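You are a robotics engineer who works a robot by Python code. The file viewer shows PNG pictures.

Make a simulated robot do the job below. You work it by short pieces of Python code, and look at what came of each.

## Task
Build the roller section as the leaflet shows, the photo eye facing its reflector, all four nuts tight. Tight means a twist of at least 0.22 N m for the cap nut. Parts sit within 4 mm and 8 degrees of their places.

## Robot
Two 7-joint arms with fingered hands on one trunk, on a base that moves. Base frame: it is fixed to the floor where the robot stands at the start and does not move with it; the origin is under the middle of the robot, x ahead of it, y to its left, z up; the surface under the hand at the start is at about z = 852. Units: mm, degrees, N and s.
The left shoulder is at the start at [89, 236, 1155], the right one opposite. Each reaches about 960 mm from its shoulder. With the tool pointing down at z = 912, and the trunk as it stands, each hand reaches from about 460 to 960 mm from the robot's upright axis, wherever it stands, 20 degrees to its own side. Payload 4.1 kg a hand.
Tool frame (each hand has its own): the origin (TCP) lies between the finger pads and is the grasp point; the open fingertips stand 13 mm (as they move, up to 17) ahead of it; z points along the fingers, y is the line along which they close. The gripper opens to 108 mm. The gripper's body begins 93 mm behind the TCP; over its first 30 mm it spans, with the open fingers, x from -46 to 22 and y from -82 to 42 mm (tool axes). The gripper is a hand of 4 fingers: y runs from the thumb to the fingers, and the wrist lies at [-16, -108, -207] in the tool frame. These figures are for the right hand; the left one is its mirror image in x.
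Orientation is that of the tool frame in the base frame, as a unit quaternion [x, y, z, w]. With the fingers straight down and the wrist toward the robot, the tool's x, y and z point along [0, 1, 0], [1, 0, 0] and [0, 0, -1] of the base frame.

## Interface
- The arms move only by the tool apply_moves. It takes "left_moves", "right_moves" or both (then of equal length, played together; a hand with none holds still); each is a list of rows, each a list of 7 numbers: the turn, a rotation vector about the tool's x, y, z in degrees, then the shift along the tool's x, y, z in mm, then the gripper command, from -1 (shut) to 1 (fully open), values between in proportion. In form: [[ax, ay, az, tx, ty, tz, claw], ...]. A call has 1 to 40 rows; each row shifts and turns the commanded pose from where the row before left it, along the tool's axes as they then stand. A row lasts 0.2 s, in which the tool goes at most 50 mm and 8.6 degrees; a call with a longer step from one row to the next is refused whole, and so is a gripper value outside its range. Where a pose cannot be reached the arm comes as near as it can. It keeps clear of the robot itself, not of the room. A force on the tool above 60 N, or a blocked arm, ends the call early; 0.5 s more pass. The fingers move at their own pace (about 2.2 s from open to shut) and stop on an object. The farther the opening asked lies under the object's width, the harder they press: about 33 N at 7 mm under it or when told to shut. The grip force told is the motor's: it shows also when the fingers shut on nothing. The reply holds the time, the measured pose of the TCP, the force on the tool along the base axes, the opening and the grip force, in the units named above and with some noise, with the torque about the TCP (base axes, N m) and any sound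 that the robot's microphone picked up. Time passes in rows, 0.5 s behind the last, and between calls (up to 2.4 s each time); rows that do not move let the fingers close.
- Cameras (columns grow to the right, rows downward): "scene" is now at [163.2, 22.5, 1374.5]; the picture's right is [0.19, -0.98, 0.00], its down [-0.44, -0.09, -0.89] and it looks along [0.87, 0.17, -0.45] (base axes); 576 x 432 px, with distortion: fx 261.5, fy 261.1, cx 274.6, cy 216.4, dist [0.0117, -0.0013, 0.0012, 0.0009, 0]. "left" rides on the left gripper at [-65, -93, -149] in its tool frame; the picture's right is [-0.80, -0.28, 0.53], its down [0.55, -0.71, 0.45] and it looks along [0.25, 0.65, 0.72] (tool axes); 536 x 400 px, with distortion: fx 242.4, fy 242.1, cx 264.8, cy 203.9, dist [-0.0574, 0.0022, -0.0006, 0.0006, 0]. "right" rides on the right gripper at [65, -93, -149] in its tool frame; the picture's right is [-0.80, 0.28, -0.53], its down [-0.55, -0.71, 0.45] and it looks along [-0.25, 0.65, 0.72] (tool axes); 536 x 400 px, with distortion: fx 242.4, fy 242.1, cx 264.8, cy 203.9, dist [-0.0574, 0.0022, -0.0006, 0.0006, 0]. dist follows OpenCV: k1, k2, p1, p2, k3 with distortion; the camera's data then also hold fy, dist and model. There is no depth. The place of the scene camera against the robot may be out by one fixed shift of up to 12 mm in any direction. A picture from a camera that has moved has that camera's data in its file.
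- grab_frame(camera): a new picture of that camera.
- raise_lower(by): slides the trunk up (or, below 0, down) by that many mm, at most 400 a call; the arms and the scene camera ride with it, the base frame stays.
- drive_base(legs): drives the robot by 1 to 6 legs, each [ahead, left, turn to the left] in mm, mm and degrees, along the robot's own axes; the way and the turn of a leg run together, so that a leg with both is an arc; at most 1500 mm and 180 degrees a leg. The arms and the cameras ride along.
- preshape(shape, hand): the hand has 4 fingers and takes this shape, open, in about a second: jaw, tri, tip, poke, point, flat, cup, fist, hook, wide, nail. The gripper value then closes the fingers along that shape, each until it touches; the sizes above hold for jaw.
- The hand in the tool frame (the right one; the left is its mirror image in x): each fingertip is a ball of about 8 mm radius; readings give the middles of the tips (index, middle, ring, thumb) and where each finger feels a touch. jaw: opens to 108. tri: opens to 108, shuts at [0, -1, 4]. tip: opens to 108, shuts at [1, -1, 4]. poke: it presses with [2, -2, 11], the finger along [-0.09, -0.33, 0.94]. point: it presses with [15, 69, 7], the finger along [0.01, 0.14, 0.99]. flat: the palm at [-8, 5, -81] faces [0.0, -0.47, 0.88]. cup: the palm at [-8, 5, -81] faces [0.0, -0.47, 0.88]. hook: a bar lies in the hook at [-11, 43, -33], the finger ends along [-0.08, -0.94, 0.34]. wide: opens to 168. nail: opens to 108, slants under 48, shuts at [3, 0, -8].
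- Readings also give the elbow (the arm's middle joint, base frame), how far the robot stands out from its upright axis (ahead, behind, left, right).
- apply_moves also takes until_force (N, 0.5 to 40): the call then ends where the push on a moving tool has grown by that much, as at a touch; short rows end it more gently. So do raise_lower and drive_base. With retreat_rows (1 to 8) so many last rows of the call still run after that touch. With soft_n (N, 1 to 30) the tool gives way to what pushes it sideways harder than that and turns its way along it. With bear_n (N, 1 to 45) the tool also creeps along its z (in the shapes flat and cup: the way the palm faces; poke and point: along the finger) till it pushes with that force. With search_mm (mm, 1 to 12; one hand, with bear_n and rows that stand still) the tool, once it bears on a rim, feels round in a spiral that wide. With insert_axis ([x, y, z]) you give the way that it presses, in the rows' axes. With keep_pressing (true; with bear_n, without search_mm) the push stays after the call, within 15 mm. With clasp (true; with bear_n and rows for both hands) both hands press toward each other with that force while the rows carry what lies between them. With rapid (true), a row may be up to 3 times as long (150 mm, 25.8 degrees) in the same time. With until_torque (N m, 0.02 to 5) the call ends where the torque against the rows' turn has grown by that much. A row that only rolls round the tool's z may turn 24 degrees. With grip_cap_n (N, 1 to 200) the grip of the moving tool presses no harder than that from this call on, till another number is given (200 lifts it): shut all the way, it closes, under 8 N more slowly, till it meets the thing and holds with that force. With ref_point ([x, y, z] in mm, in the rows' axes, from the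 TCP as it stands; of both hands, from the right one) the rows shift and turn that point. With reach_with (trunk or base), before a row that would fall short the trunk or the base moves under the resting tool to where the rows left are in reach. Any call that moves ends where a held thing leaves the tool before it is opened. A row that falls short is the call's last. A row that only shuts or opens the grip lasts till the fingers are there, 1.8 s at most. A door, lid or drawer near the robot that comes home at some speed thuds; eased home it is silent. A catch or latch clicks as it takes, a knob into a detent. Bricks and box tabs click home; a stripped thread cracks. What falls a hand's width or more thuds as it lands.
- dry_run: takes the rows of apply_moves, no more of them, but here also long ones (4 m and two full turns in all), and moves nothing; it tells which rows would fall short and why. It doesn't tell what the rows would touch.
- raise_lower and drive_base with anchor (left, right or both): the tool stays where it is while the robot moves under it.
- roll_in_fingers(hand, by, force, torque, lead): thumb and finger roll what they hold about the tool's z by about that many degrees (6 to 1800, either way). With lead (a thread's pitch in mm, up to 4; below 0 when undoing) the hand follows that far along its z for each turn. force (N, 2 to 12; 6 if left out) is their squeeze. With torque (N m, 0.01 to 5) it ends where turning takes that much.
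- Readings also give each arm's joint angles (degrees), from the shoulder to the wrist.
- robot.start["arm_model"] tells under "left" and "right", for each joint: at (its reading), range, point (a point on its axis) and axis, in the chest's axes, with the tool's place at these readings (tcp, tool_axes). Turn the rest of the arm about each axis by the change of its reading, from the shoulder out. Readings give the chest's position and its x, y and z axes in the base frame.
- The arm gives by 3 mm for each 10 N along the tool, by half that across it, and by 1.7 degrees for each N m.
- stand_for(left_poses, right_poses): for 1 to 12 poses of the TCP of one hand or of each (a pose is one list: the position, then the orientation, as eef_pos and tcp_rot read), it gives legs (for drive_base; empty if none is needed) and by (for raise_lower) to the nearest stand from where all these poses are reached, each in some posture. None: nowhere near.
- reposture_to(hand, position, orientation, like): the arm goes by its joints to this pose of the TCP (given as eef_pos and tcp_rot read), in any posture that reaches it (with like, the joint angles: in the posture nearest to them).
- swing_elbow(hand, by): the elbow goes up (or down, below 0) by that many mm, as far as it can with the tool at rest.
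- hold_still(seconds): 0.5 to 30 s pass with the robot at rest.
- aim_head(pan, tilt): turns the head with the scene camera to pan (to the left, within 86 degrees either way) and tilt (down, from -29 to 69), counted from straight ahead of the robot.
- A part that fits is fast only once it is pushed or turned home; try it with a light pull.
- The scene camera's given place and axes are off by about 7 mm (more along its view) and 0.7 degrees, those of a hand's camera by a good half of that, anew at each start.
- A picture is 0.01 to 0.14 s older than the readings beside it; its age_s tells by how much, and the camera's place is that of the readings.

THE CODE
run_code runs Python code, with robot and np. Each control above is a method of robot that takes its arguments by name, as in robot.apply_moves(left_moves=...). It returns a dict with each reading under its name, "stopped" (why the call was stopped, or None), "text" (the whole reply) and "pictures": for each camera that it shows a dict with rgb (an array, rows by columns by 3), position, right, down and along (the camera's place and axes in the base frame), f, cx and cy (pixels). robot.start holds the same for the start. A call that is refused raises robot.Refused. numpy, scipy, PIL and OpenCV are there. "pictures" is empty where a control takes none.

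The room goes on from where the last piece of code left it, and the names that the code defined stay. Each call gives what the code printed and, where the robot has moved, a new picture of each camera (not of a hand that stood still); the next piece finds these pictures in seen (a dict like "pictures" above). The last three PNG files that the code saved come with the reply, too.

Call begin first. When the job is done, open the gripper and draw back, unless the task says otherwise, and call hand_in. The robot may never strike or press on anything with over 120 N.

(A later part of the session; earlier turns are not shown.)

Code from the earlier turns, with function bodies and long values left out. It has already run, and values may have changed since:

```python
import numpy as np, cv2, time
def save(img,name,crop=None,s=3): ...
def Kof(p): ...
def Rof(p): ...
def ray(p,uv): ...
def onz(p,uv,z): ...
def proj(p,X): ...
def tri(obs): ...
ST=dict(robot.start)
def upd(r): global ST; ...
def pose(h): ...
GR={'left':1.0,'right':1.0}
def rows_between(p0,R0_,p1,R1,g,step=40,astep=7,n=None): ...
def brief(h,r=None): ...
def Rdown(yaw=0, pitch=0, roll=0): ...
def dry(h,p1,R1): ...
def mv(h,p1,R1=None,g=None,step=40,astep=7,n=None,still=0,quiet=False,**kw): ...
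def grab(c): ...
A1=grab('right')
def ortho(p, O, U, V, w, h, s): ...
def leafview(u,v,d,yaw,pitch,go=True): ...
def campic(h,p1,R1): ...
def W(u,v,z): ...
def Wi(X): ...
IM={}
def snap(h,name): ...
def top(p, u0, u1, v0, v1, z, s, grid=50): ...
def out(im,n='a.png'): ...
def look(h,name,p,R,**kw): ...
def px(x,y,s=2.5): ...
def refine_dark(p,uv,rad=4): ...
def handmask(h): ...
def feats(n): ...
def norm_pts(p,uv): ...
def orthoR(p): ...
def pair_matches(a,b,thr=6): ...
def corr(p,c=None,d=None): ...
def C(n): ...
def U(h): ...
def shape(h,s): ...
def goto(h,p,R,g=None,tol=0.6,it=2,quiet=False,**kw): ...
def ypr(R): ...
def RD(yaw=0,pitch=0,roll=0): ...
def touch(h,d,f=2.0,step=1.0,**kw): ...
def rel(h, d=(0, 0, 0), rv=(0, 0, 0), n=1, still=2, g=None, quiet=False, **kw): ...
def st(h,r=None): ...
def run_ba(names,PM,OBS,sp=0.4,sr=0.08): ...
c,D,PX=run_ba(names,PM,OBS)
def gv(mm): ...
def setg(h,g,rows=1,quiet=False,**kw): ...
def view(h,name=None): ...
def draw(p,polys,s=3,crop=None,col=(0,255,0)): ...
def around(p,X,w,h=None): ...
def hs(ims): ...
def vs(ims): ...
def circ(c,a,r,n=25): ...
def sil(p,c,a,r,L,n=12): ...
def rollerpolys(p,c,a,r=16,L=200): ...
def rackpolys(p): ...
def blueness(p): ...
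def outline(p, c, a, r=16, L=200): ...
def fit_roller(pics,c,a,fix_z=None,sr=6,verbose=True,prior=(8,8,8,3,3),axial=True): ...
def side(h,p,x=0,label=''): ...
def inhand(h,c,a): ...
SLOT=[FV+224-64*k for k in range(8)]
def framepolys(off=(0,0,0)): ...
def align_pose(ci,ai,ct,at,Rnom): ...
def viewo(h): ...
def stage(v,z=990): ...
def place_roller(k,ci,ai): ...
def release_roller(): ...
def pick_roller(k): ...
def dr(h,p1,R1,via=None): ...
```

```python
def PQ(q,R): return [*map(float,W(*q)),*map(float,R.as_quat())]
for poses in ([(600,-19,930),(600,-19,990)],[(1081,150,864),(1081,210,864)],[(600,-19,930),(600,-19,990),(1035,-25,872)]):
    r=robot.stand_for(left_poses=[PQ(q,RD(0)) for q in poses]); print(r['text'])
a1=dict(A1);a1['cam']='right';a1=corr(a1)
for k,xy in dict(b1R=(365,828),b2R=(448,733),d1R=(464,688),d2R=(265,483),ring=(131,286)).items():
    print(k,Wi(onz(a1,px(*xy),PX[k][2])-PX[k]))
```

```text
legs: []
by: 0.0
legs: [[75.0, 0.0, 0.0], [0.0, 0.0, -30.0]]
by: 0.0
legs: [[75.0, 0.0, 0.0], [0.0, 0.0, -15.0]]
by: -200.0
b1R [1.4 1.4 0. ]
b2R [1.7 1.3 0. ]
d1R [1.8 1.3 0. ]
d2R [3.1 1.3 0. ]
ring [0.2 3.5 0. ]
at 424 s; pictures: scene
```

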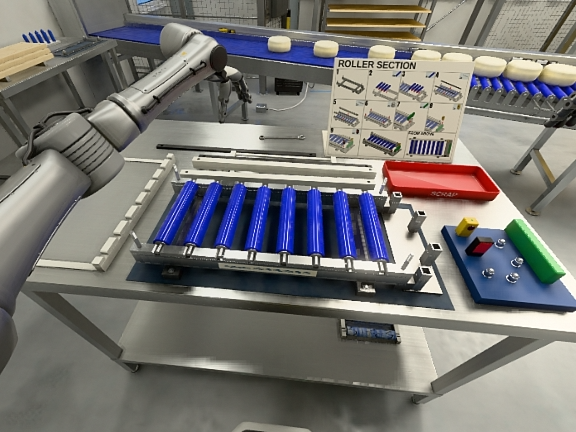

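```python
mv('left',W(990,110,1000),RD(0,0),quiet=True)
shape('left','poke')
goto('left',W(991,110,915),RD(0,3)); print(ST['left_fingertips'])
pl=view('left');ps=view('scene')
t,R=pose('left'); tip=t+R.apply(ST['left_fingertips'][0]); print(Wi(tip))
out(hs([draw(pl,[[tip]],3,(200,100,500,400)),top(pl,930,1100,-50,200,870,4)]))
```

```text
[[-1.8, 3.7, 4.9], [9.9, -3.1, -48.5], [27.5, -8.1, -54.9], [-6.6, -0.3, -42.2]] 0.2
L t 429.6 uvz [993.1 110.4 914.2] ypr [-0.27, 3.42, 0.07] F [-0.2  0.5  0.4] T [0.04, -0.01, -0.01] gap 0.2 gf 0.1  
[[-2.5, 1.3, 2.7], [10.4, -4.7, -51.6], [26.9, -7.9, -60.3], [-5.4, -2.6, -44.1]]
[994.6 107.9 911.6]
at 430 s; pictures: scene, left, a.png
```

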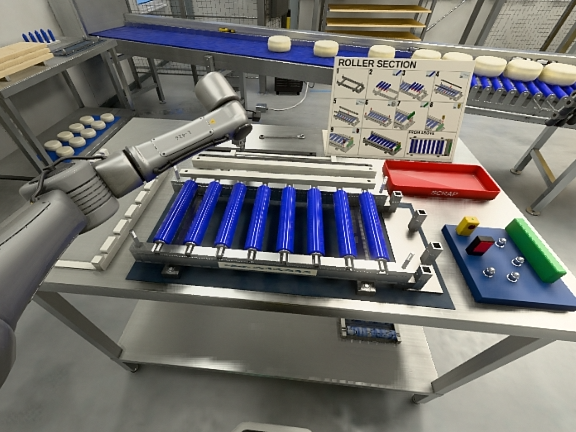

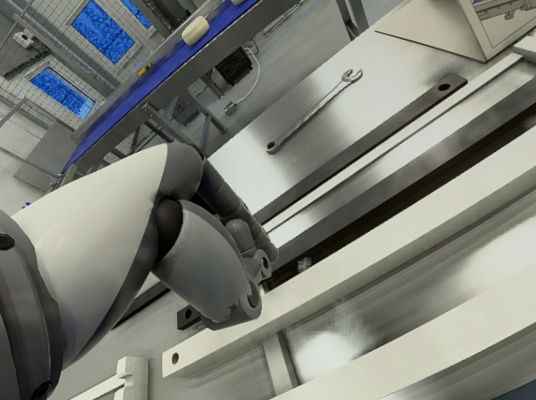

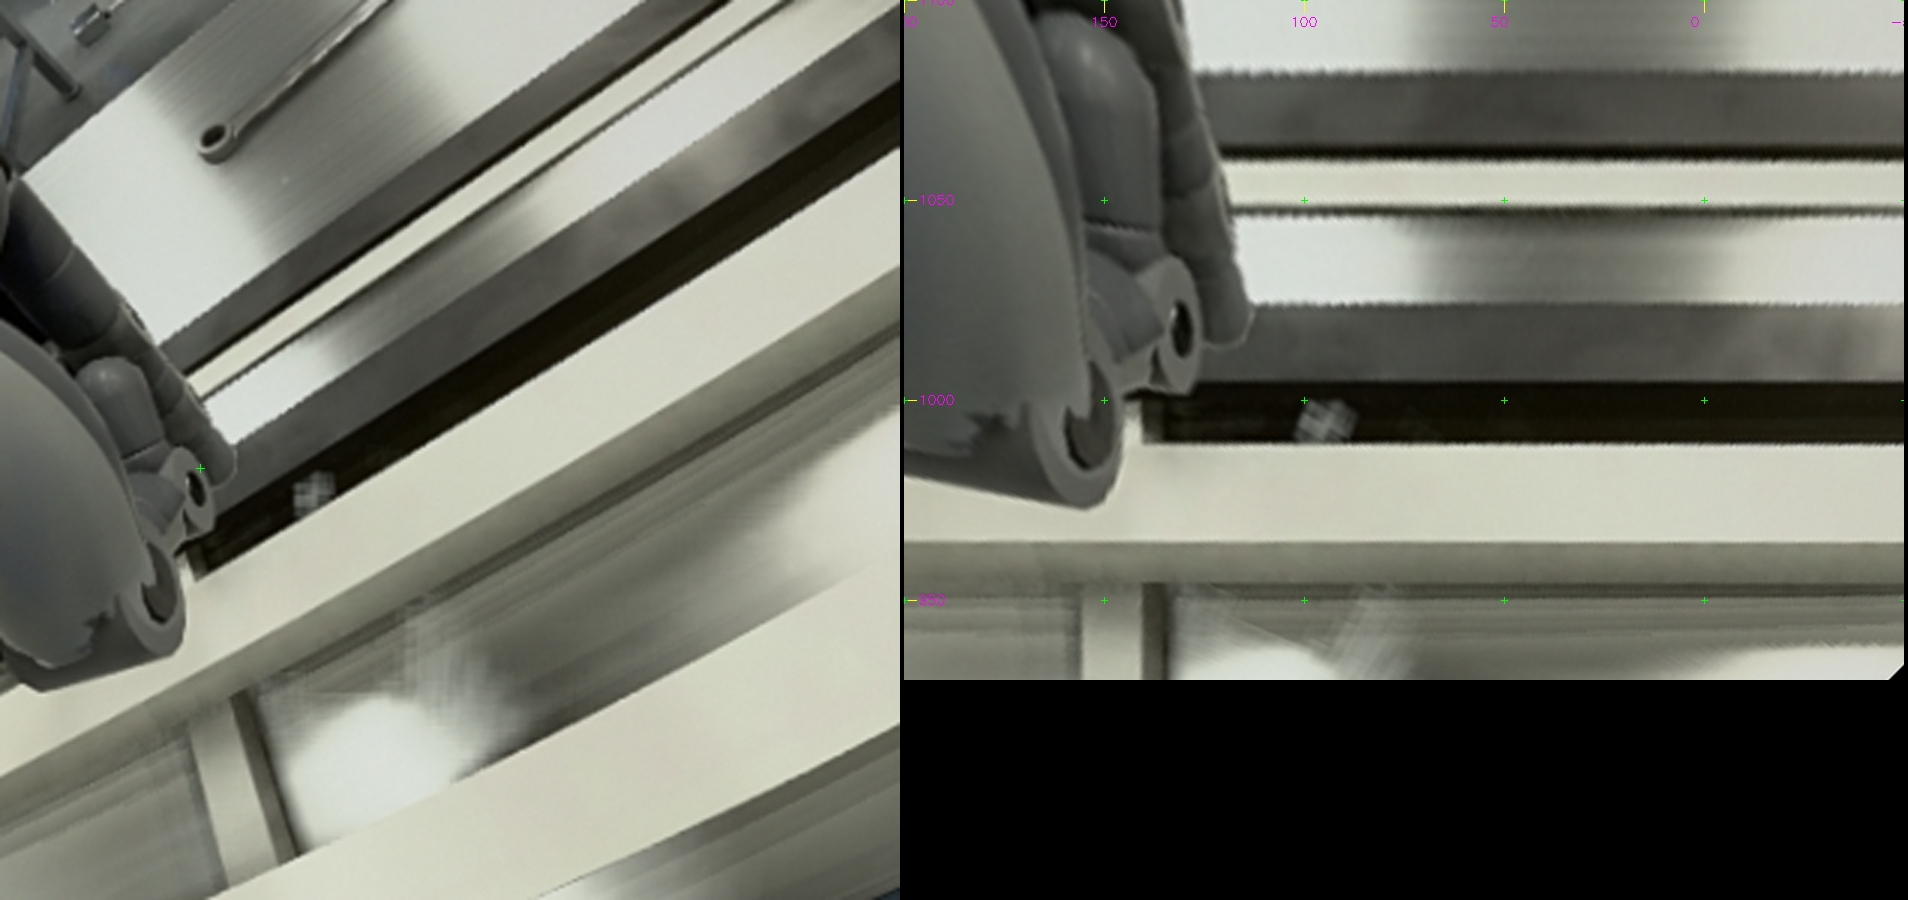

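```python
goto('left',W(989,110,905),RD(0,3))
r=mv('left',W(989,110,870),RD(0,3),step=3,quiet=True,until_force=2.5,still=1); st('left',r); print(ST['left_fingertips'][0])
if not r['stopped']:
    r=rel('left',(14,0,0),n=5,until_force=10); print(ST['left_fingertips'][0])
    r=rel('left',(14,0,0),n=5,until_force=10); print(ST['left_fingertips'][0])
pl=view('left')
out(top(pl,930,1100,-320,280,871,2.5))
```

```text
L t 431.3 uvz [988.4 110.  904.1] ypr [-0.25, 3.15, -0.31] F [ 0.7 -0.8 -0.4] T [-0.01, -0.03, 0.03] gap 0.2 gf 0.1  
L t 434.4 uvz [989.  109.6 870.1] ypr [0.21, 3.03, 0.33] F [0.3 0.5 3.1] T [0.04, 0.06, -0.02] gap 0.2 gf 0.1  ['left_touch: [-, -, -, [-2.2, -21.4, -20.1]]']
[-2.5, 1.3, 2.7]
L t 435.9 uvz [1004.   110.9  871.3] ypr [0.21, 3.03, 0.33] F [0. 0. 0.] T [-0.02, 0.0, -0.02] gap 0.2 gf 0.0  ['left_mean force: [-0.21, 0.17, -0.15]']
[-2.2, -0.2, 3.2]
L t 437.5 uvz [1018.4  110.6  870.4] ypr [0.3, 3.11, 0.24] F [-0.1  0.  -0.1] T [-0.01, -0.01, 0.02] gap 0.2 gf 0.1  ['left_mean force: [-0.3, -0.03, -0.37]']
[-2.2, -0.2, 3.2]
at 438 s; pictures: scene, left, a.png
```

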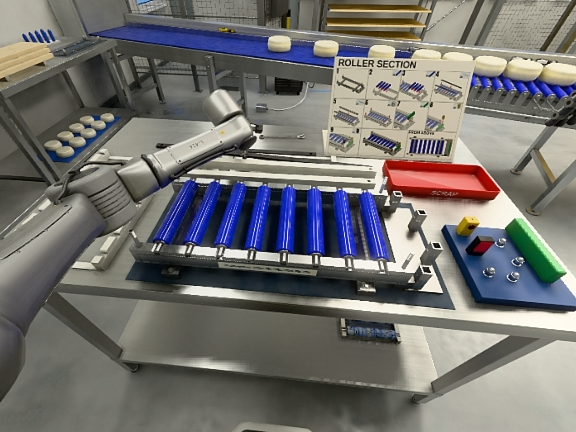

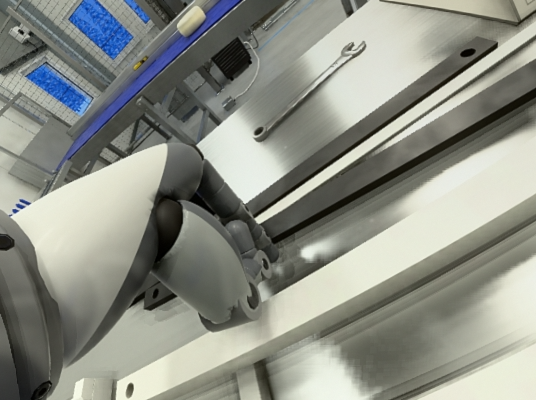

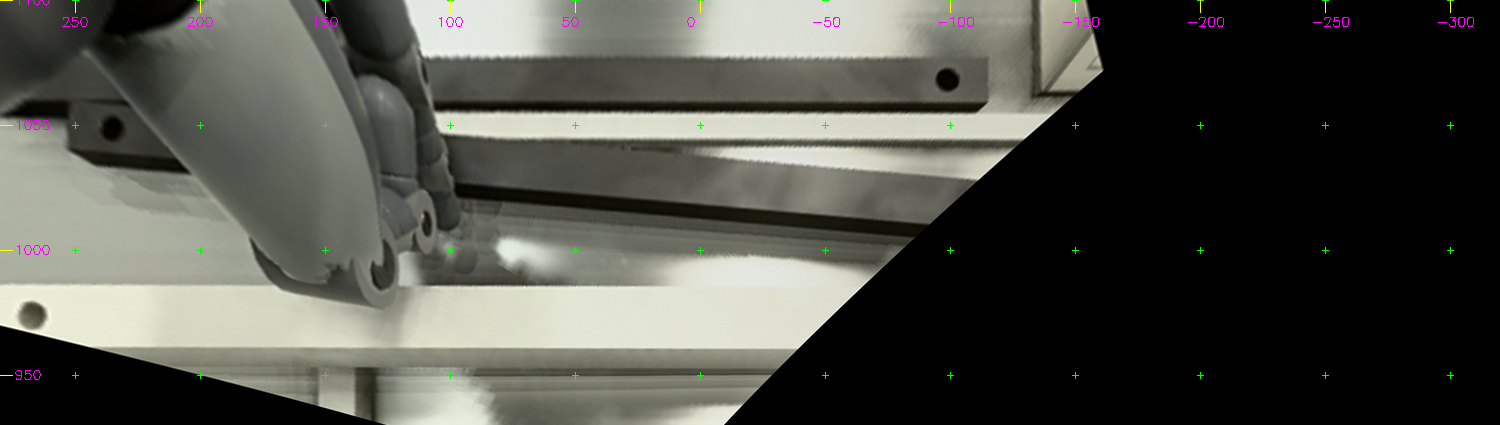

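```python
rel('left',(-8,0,0),n=2,still=0,quiet=True); rel('left',(0,0,50),n=3,still=0,quiet=True)
dr('left',W(1019,-120,871),RD(-10,0),via=W(997,-120,920))
goto('left',W(997,-120,915),RD(-10,0))
pl=view('left')
out(top(pl,930,1100,-320,280,871,2.5))
```

```text
left [1019. -120.  871.] every row is in reach
L t 442.8 uvz [ 997.8 -119.9  913.3] ypr [-10.0, -0.0, 0.0] F [-1.  -0.6  0.2] T [-0.06, 0.02, -0.01] gap 0.2 gf 0.1
at 443 s; pictures: scene, left, a.png
```

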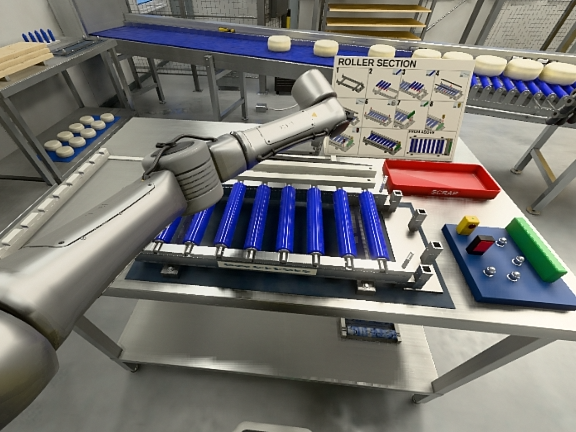

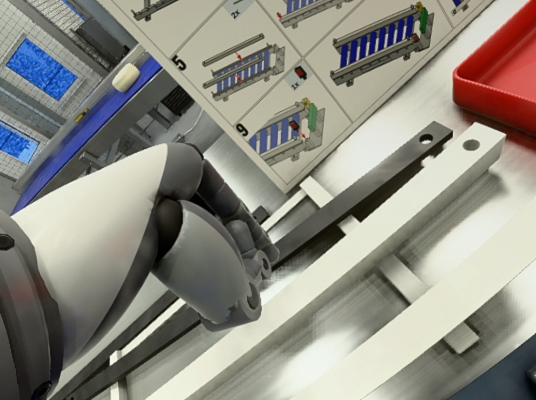

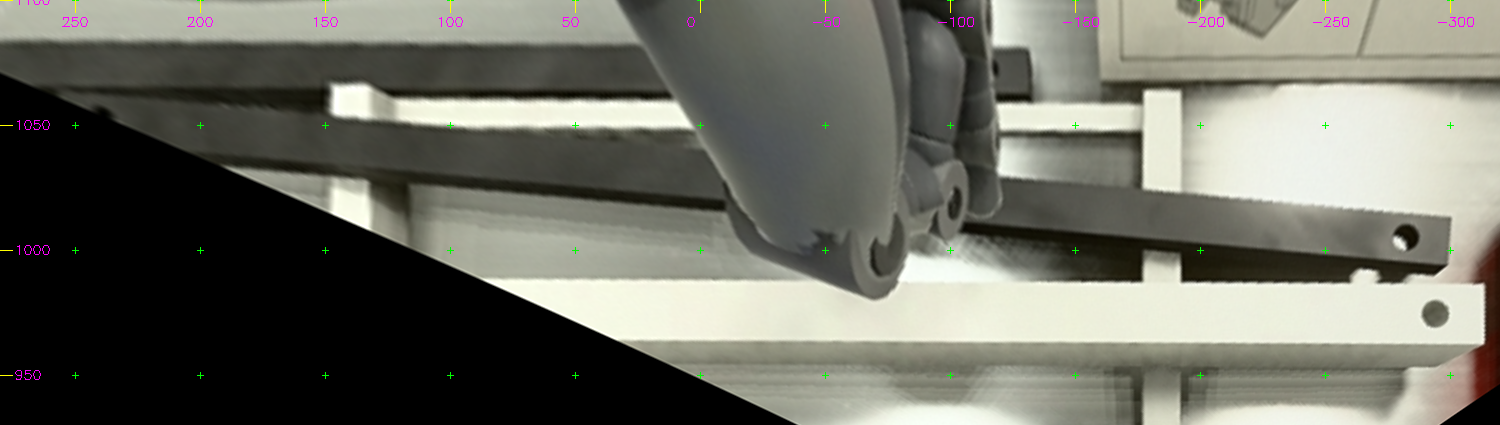

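```python
r=mv('left',W(997,-120,872),RD(-10,0),step=3,quiet=True,until_force=2.5,still=1); st('left',r)
if not r['stopped']:
    r=mv('left',W(1020.5,-120,870.5),RD(-10,0),step=3,quiet=True,until_force=8,still=1); st('left',r)
    rel('left',(-8,0,0),n=2,still=0,quiet=True)
rel('left',(0,0,60),n=3,still=0,quiet=True)
mv('left',W(980,-25,980),RD(0,0),quiet=True)
shape('left','jaw')
goto('left',W(1030,-25,920),RD(0,0),g=gv(32))
pl=view('left')
out(top(pl,930,1100,-320,280,871,2.5))
```

```text
L t 445.9 uvz [ 996.2 -121.6  874. ] ypr [-10.0, -0.0, 0.0] F [-0.3  0.6  0.2] T [0.05, -0.02, 0.01] gap 0.2 gf 0.0  
L t 448.9 uvz [1019.2 -118.8  870.5] ypr [-10.0, -0.0, 0.0] F [ 0.2  0.3 -0.4] T [0.02, 0.02, 0.0] gap 0.2 gf 0.1  
[[-8.1, 58.0, 5.0], [9.4, 53.9, 3.6], [28.0, 54.9, 2.4], [6.7, -58.1, 2.5]] 100.5
L t 457.1 uvz [1030.6  -25.3  920.9] ypr [-0.26, 0.06, -0.25] F [-0.1  0.1  0.4] T [0.01, -0.03, -0.04] gap 31.8 gf 0.1
at 457 s; pictures: scene, left, a.png
```

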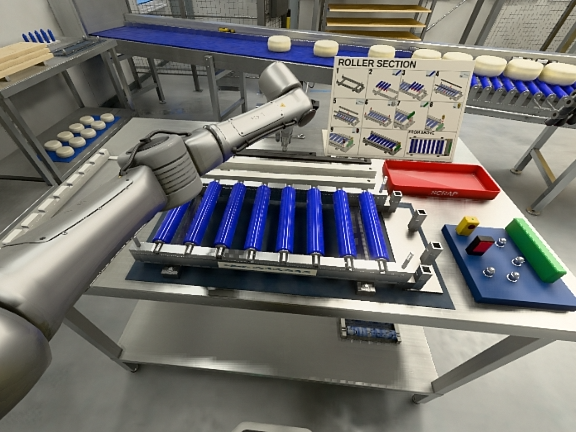

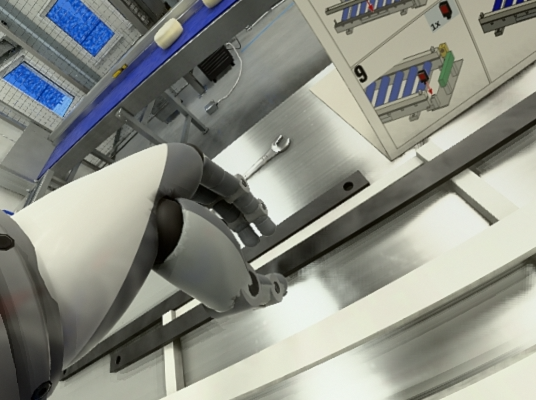

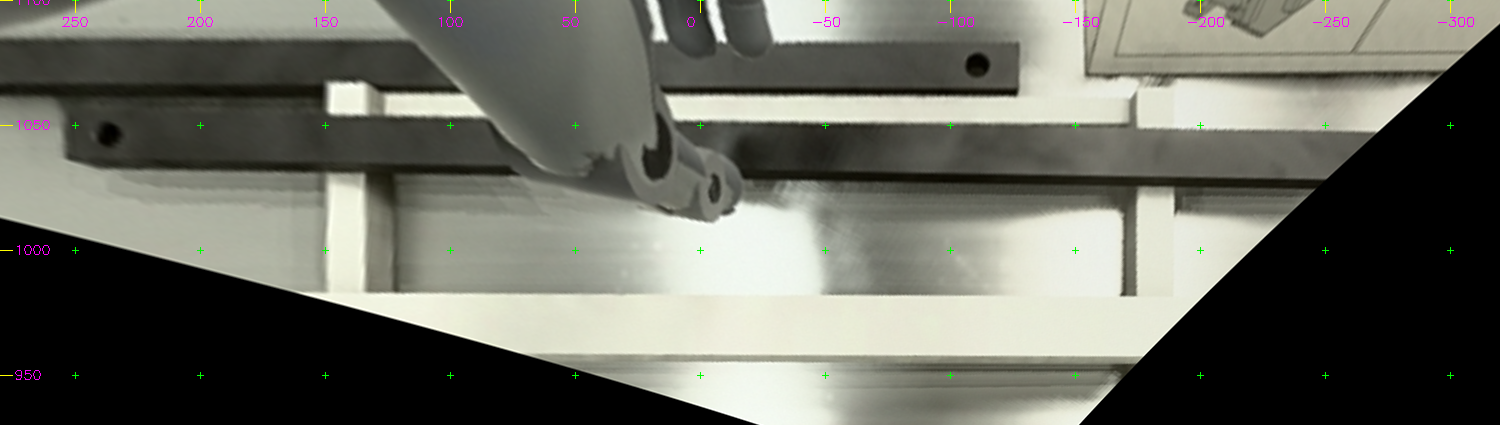

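```python
dr('left',W(1041.5,-28,869),RD(-1,0))
goto('left',W(1041.5,-28,895),RD(-1,0),g=gv(30))
r=mv('left',W(1041.5,-28,869.5),RD(-1,0),step=2,quiet=True,until_force=2.5,still=1); st('left',r); print(ST['left_fingertips'],ST['left_joint angles'])
pl=view('left')
out(draw(pl,[],5,(180,150,400,350)))
```

```text
left [1041.5  -28.   869. ] every row is in reach
L t 459.8 uvz [1040.8  -28.4  895.4] ypr [-0.83, -0.09, -0.08] F [-0.2  0.3  0.2] T [0.0, 0.01, 0.02] gap 30.7 gf 0.0  
L t 463.1 uvz [1042.1  -27.3  868.7] ypr [-0.83, -0.17, -0.15] F [-0.2  0.2 -0.6] T [-0.06, 0.01, -0.05] gap 30.7 gf 0.1  
[[-8.1, 22.4, 4.1], [10.2, 21.5, 3.4], [26.9, 23.7, -0.3], [1.0, -23.5, 2.2]] [77.5, 10.2, -57.4, 36.5, 43.7, -59.5, 44.2]
at 463 s; pictures: scene, left, a.png
```

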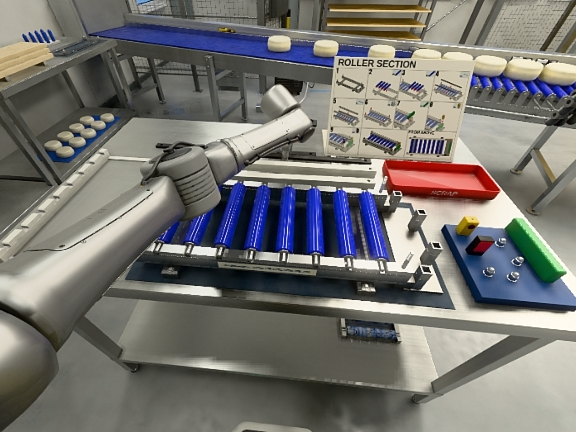

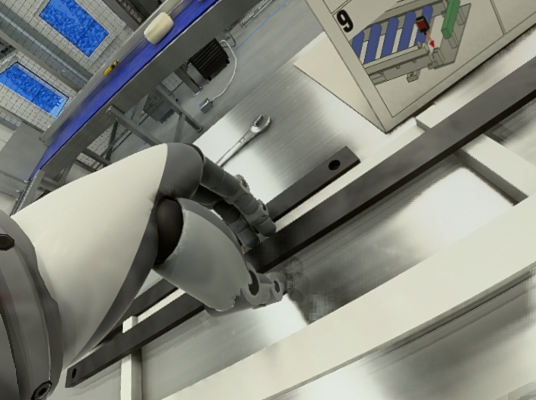

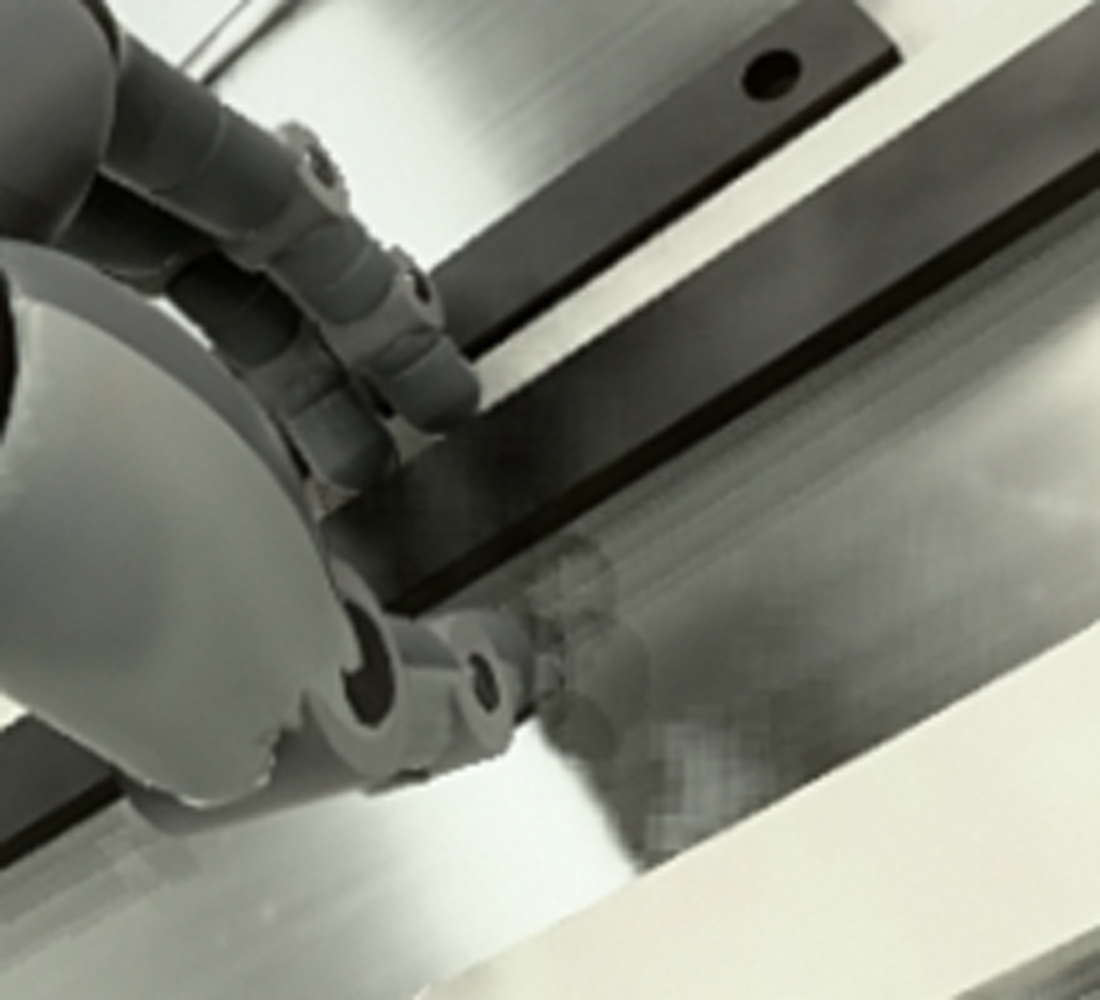

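```python
r=setg('left',-1,rows=3,grip_cap_n=18)
r=rel('left',(0,0,16),n=4,still=3)
r=rel('left',(-10,0,40),n=4,still=4); print(ST['left_fingertips'])
pl=view('left');ps=view('scene')
out(draw(pl,[],3,(0,50,536,400)))
```

```text
L t 465.0 uvz [1042.4  -27.8  868.8] ypr [-0.83, -0.0, 0.0] F [-0.2 -0.8 -0.3] T [0.03, -0.02, -0.07] gap 15.8 gf 17.9  ['left_mean force: [0.0, -0.09, 0.11]', 'left_touch: [[-8.0, 8.8, 3.8], [10.3, 9.0, 4.1], [27.8, 8.6, 0.8], [-0.2, -10.0, 3.2]]']
[[-7.7, 13.4, 3.6], [10.2, 15.2, 4.5], [26.2, 14.4, 0.4], [0.0, -16.1, 3.0]]
L t 466.9 uvz [1042.4  -27.7  884.5] ypr [-0.83, -0.09, -0.08] F [-0.2  0.2 -1.7] T [-0.03, -0.02, -0.02] gap 15.5 gf 18.7  ['left_mean force: [0.01, -0.17, -1.3]', 'left_touch: [[-8.0, 10.1, 4.2], [9.9, 8.7, 4.3], [27.1, 7.8, 0.1], [-0.2, -11.1, 3.4]]']
L t 469.0 uvz [1030.9  -27.6  924.5] ypr [-0.83, -0.09, -0.08] F [-0.8 -0.1 -1.5] T [-0.03, 0.0, -0.02] gap 14.7 gf 18.1  ['left_mean force: [-0.09, -0.02, -1.27]', 'left_touch: [[-9.3, 10.3, 3.6], [10.3, 9.4, 4.6], [27.2, 8.4, -0.2], [0.5, -11.5, 3.1]]']
[[-9.1, 14.4, 4.0], [10.1, 13.8, 4.0], [28.3, 14.1, -0.3], [0.0, -16.1, 3.0]]
at 469 s; pictures: scene, left, a.png
```

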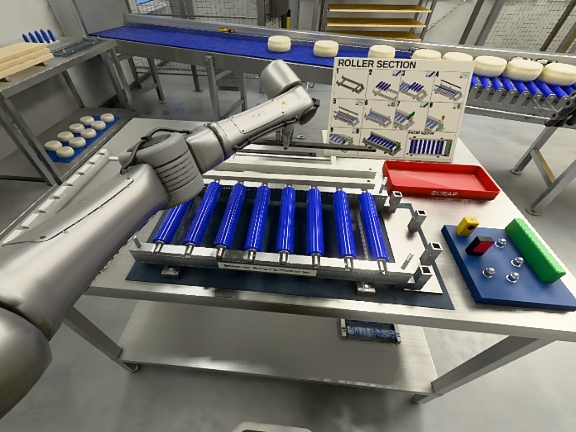

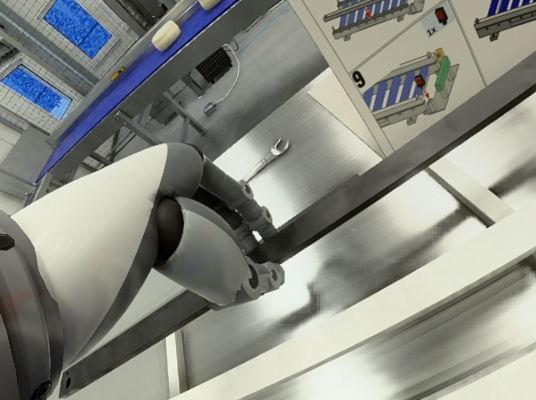

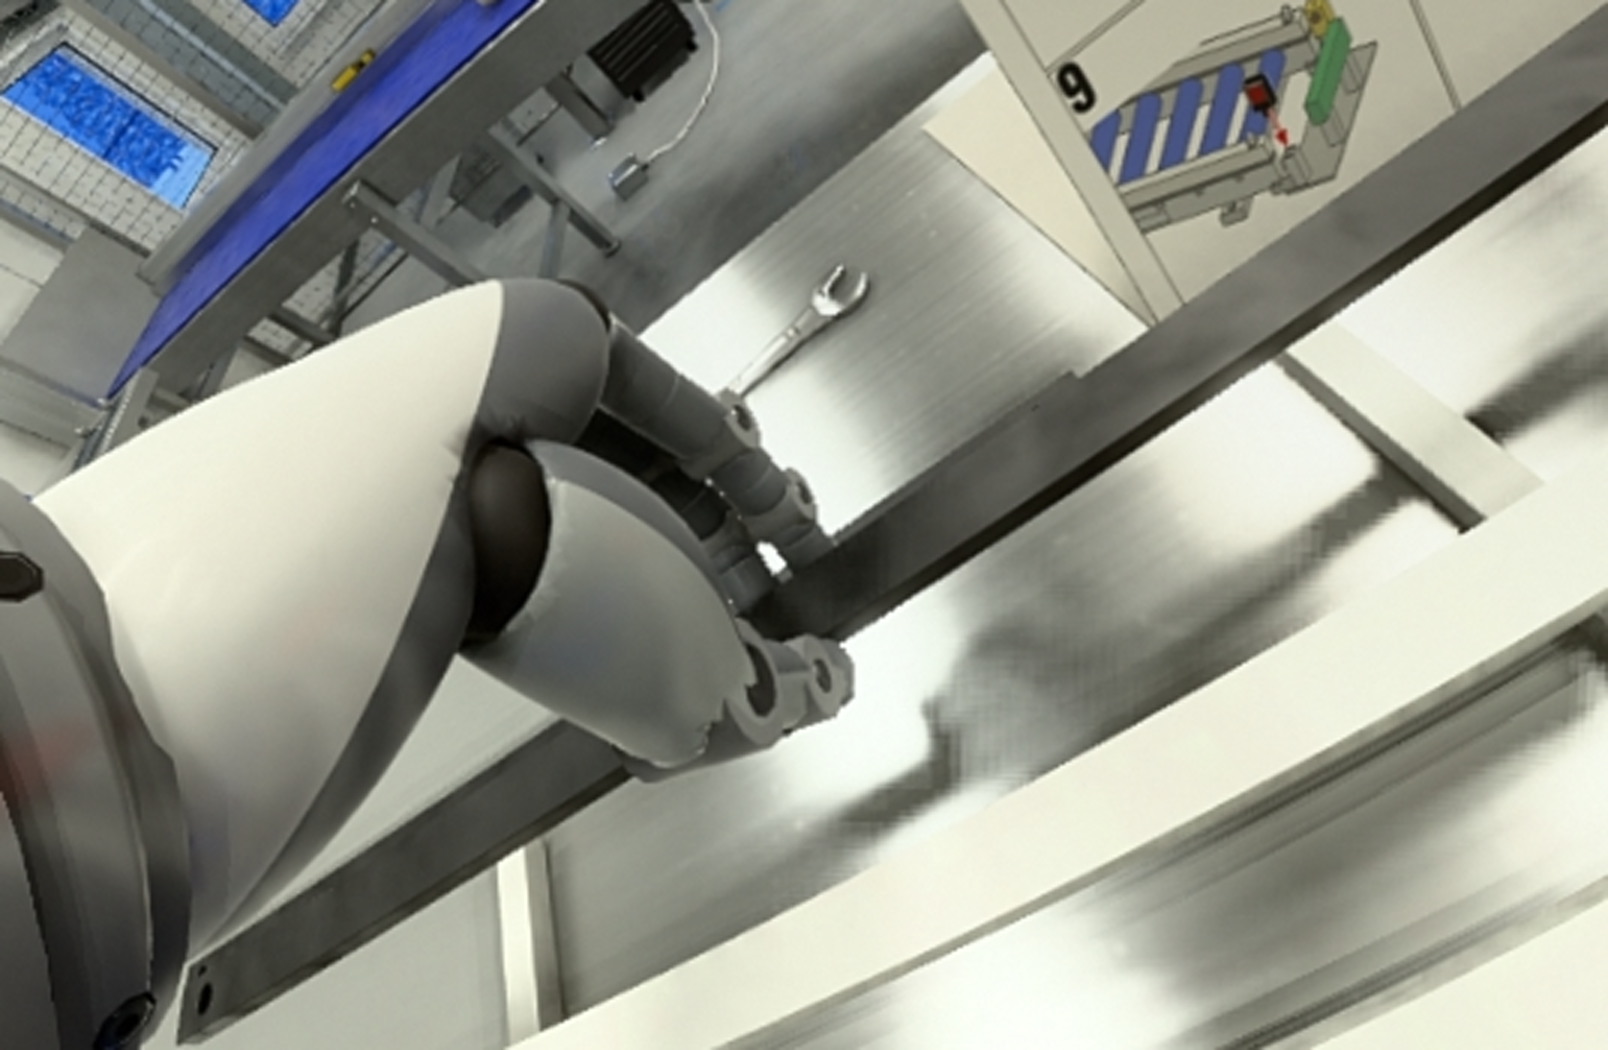

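```python
rel('left',(-40,0,75),n=4,still=0,quiet=True)
mv('left',W(825,-19,1000),RD(0,0),step=30,quiet=True)
goto('left',W(825,-19,985),RD(0,0))
mv('right',W(860,-420,1060),RD(0,0),quiet=True)
goto('right',W(850,-400,975),RD(0,0))
upd(robot.hold_still(seconds=0.5))
pr=view('right');pl=view('left');ps=view('scene')
STUD={'FL':W(824.6,245.4,960.5),'FR':W(824.4,-278.1,961.5),'NL':W(599.3,245.2,960.5),'NR':W(599.3,-278.1,961.5)}
def zoom(p,X,w=30,s=10,polys=(),h=None):
    cr=around(p,X,w,h); im=draw(p,list(polys),s,cr).copy()
    # ticks in source pixels
    for x in range((cr[0]//10+1)*10,cr[2],10):
        xx=int((x-cr[0]+0.5)*s-0.5); cv2.line(im,(xx,0),(xx,8),(255,0,255),1); cv2.putText(im,str(x),(xx-12,22),0,0.42,(255,0,255),1)
    for y in range((cr[1]//10+1)*10,cr[3],10):
        yy=int((y-cr[1]+0.5)*s-0.5); cv2.line(im,(0,yy),(8,yy),(255,0,255),1); cv2.putText(im,str(y),(10,yy+4),0,0.42,(255,0,255),1)
    return im
def studp(k): return [circ(STUD[k],[0,0,1],3.7)]
out(vs([hs([zoom(pr,STUD['FR']+[0,0,10],40,8,studp('FR')),zoom(pl,STUD['FL']+[0,0,10],40,8,studp('FL'))]),hs([zoom(ps,STUD['FR']+[0,0,10],25,12,studp('FR')),zoom(ps,STUD['FL']+[0,0,10],25,12,studp('FL'))])]))
```

```text
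L t 475.6 uvz [825.6 -18.6 984.5] ypr [0.31, -0.16, 0.01] F [-0.5 -0.1 -1.1] T [-0.06, 0.01, 0.01] gap 14.7 gf 18.5  ['left_touch: [[-8.7, 8.5, 4.1], [9.5, 8.8, 4.4], [27.2, 9.3, -0.1], [-0.5, -10.9, 2.8]]']
R t 480.2 uvz [ 850.7 -399.1  976. ] ypr [0.22, -0.34, -0.14] F [ 0.3 -0.5  0.2] T [-0.02, 0.01, 0.01] gap 105.9 gf 0.0
at 481 s; pictures: scene, right, left, a.png
```

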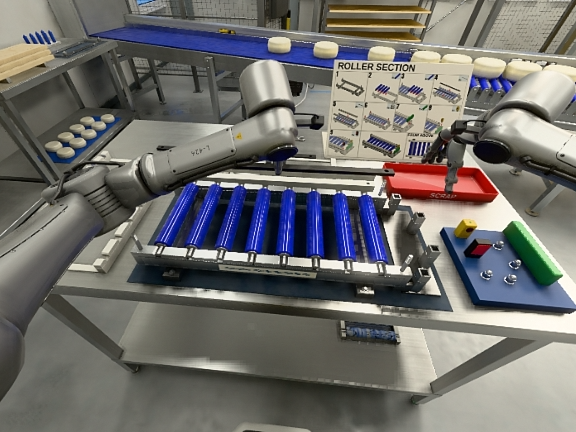

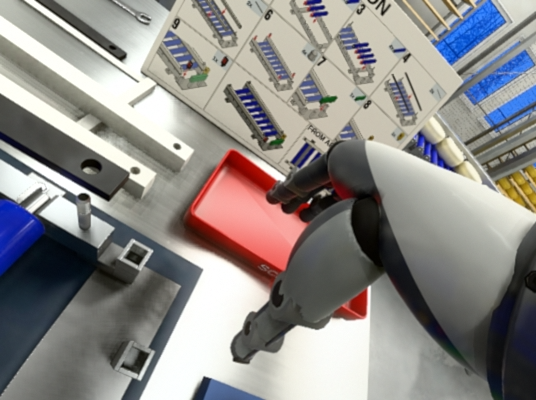

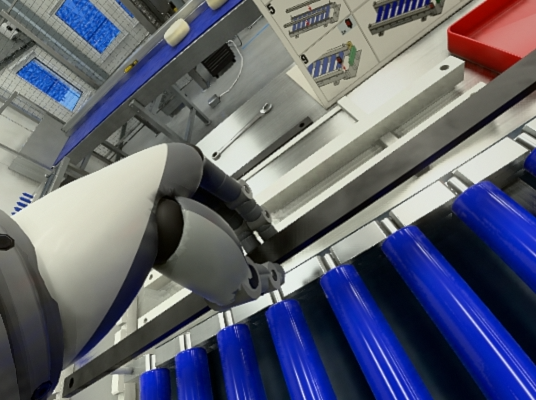

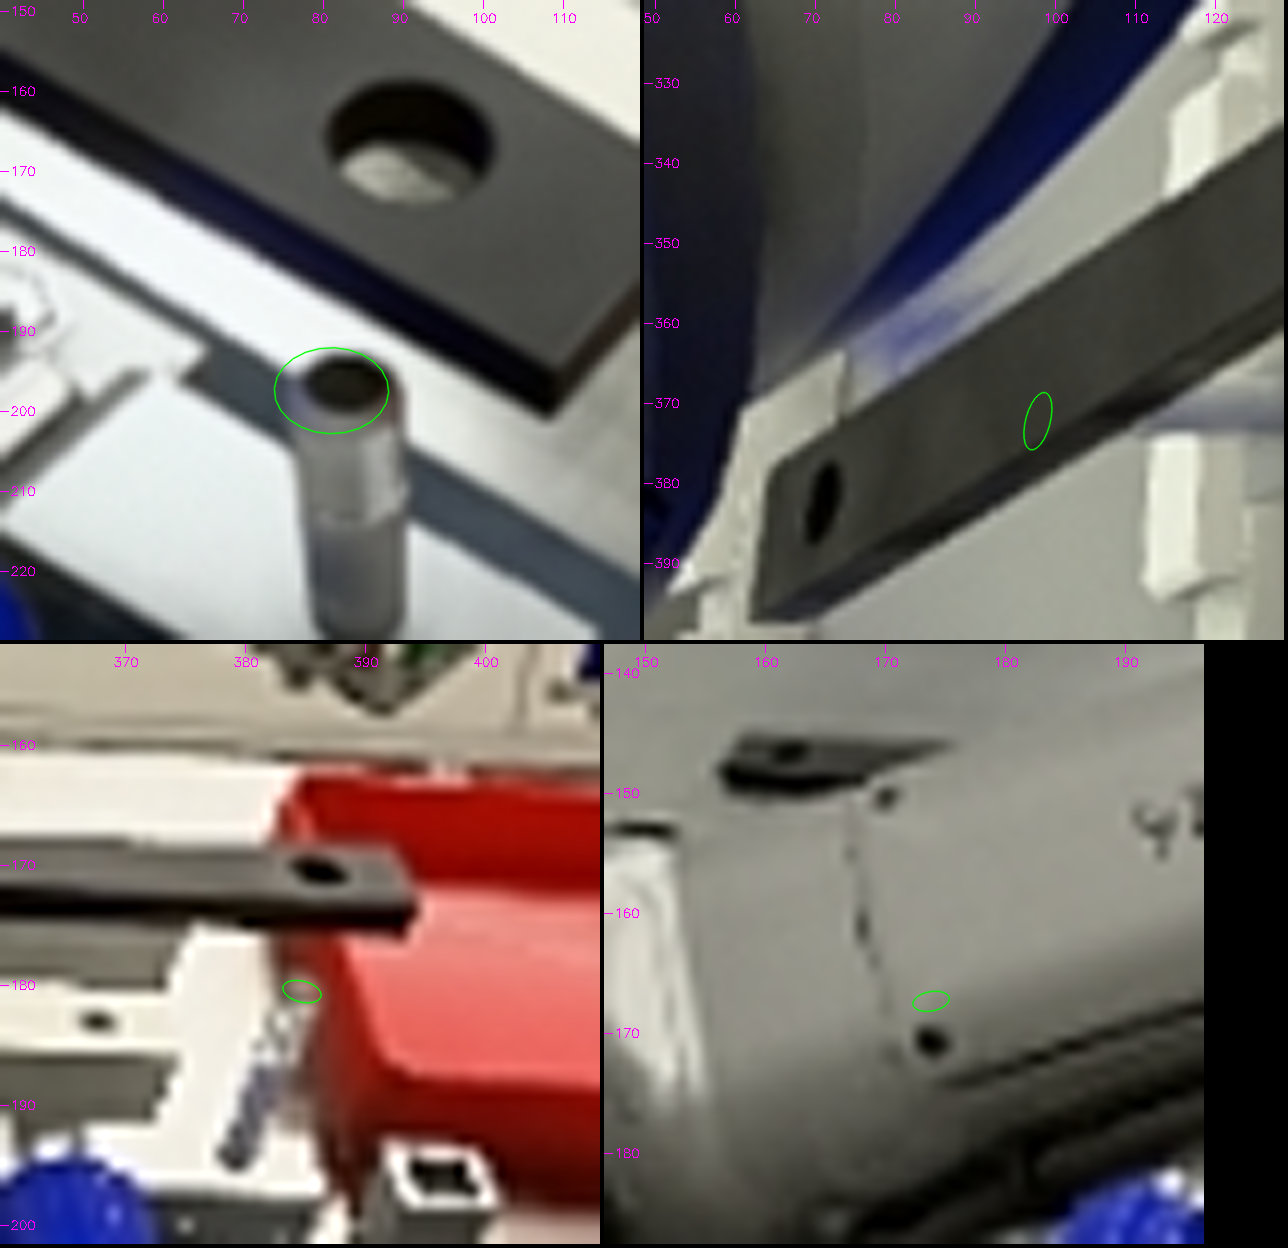

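```python
pr1=pr
goto('right',W(905,-365,985),RD(0,0))
upd(robot.hold_still(seconds=0.5))
pr=view('right');pl=view('left'); st('left')
out(hs([zoom(pr,STUD['FR']+[0,0,20],40,8,studp('FR')),zoom(pl,STUD['FL']+[0,0,10],40,8,studp('FL'))]))
```

```text
R t 483.6 uvz [ 905.3 -366.1  985. ] ypr [0.22, -0.16, 0.01] F [-0.7 -0.5 -0.4] T [-0.01, 0.0, -0.03] gap 105.9 gf 0.0  
L t 484.1 uvz [826.1 -19.  984.2] ypr [0.22, -0.17, -0.15] F [-0.4  0.2 -1.2] T [-0.01, 0.0, 0.02] gap 15.1 gf 18.4
at 484 s; pictures: scene, right, a.png
```

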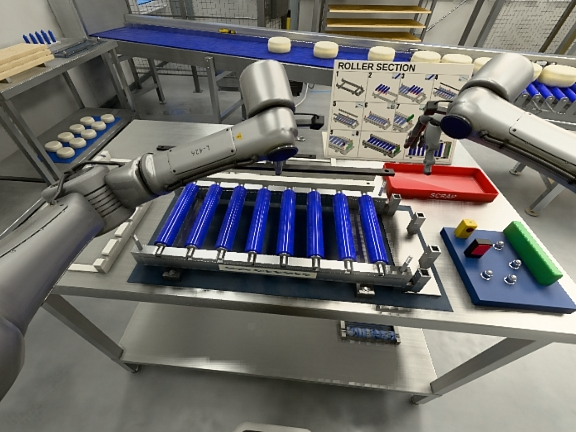

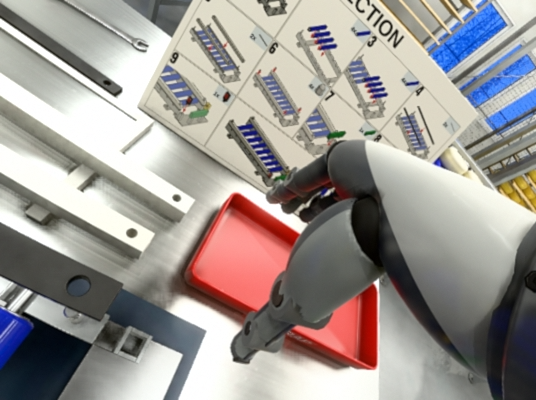

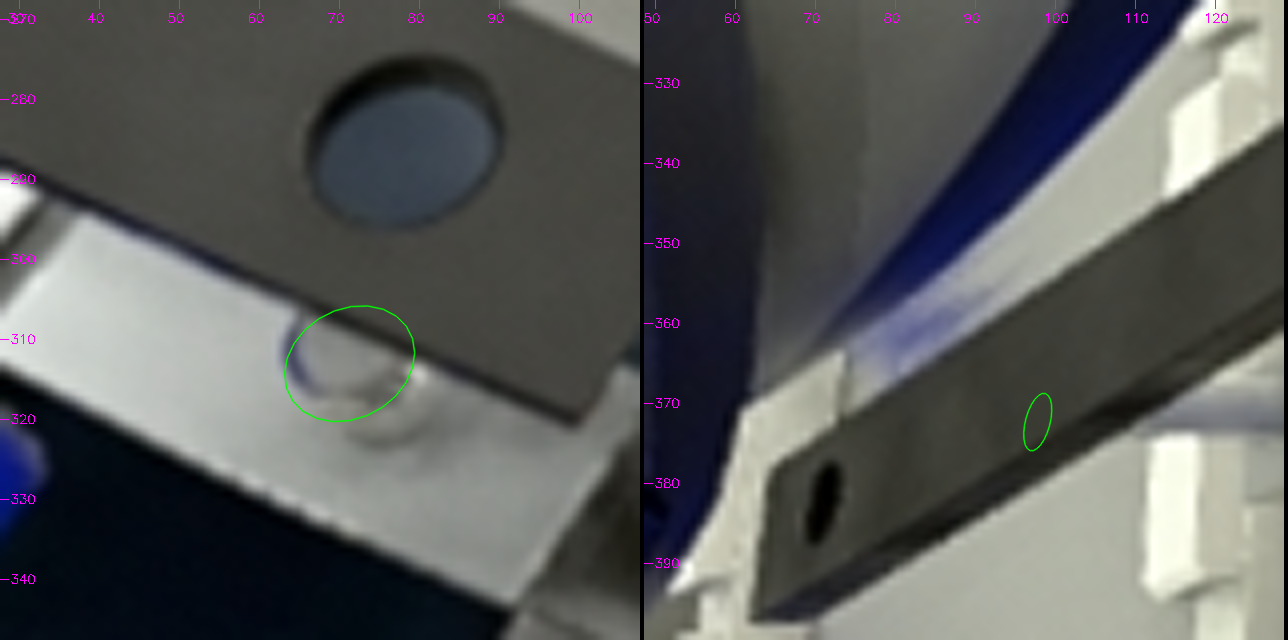

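```python
hR,e=tri([(pr1,(91,166.3)),(pr,(78,285.3))]);print('hole R',Wi(hR),e)
sR,e=tri([(pr1,(82.6,196.5)),(pr,(70.8,311.3))]);print('stud R',Wi(sR),e)
print(Wi(onz(pr1,(82.6,196.5),961.5)),Wi(onz(pr,(70.8,311.3),961.5)))
print(Wi(tri([(pr1,(91,166.3)),(pr,(78,285.3)),(ps,(386,170.5))])[0]))
t,R=pose('left')
def left_hole(pl,uv,hR,L=523.6):
    o=pl['position'];d=ray(pl,uv);b=(o-hR)@d;s=-b+np.sqrt(b*b-((o-hR)@(o-hR)-L*L));return o+s*d
hL=left_hole(pl,(71.3,382.3),hR);print('hole L',Wi(hL))
print('in hand',R.inv().apply(hR-t),R.inv().apply(hL-t),R.inv().apply((hL+hR)/2-t))
```

```text
hole R [ 835.5 -275.3  980.7] [1.048989951173963, 1.2156982297627492]
stud R [ 825.3 -277.8  961. ] [1.0081467980053953, 1.1550232986637936]
[ 825.3 -278.4  961.5] [ 825.  -277.4  961.5]
[ 834.7 -276.2  983.2]
hole L [815.7 247.8 987.3]
in hand [-256.4    8.4    4.2] [266.9  -9.4  -3.8] [ 5.2 -0.5  0.2]
at 484 s; pictures: none, as the robot has not moved
```

```python
hR[2]=981.5
hRi,hLi=R.inv().apply(hR-t),R.inv().apply(hL-t)
def bar_pose(hRi,hLi,A,B,Rnom=None):
    ai=(hLi-hRi)/np.linalg.norm(hLi-hRi); at=(B-A)/np.linalg.norm(B-A)
    return align_pose(hRi,ai,A,at,Rnom or RD(0))
sR=W(825.2,-277.9,961.3); sL=W(824.4,245.4,960.5)
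p1,R1=bar_pose(hRi,hLi,sR+[0,0,11],sL+[0,0,23])
goto('left',p1+[0,0,6],R1)
goto('right',W(850,-400,975),RD(0,0),quiet=True)
goto('left',p1,R1,tol=0.5,it=3)
upd(robot.hold_still(seconds=0.5))
def barview():
    global pr,pl,ps
    pr=view('right');pl=view('left');ps=view('scene'); t,R=pose('left')
    a,b=t+R.apply(hRi),t+R.apply(hLi); print('pred R',Wi(a),'L',Wi(b))
    po=[circ(a,[0,0,1],5.2),circ(b,[0,0,1],5.2),circ(sR,[0,0,1],2.8),circ(sL,[0,0,1],2.8),circ(sL-[0,0,45],[0,0,1],4),circ(sR-[0,0,45],[0,0,1],4)]
    out(hs([zoom(pr,sR+[0,0,0],40,9,po),zoom(pl,sL+[0,0,-10],45,8,po)]))
barview()
```

```text
L t 486.8 uvz [824.2 -21.2 982.7] ypr [-1.57, 0.11, 0.4] F [ 0.5  0.5 -1.8] T [-0.01, 0.01, 0.0] gap 14.6 gf 18.0  ['left_touch: [[-8.5, 9.1, 3.9], [9.2, 8.9, 3.4], [26.8, 8.1, -0.2], [-0.4, -10.8, 2.7]]']
L t 493.5 uvz [825.9 -23.1 977.5] ypr [-1.64, -0.05, 0.57] F [ 0.   0.2 -2.3] T [0.01, -0.0, 0.01] gap 14.8 gf 18.2  ['left_touch: [[-9.1, 9.2, 4.6], [10.7, 9.2, 4.1], [27.2, 8.2, -0.1], [-0.1, -10.2, 2.4]]']
pred R [ 826.8 -279.6  971.5] L [824.1 243.8 983.9]
at 494 s; pictures: scene, right, left, a.png
```

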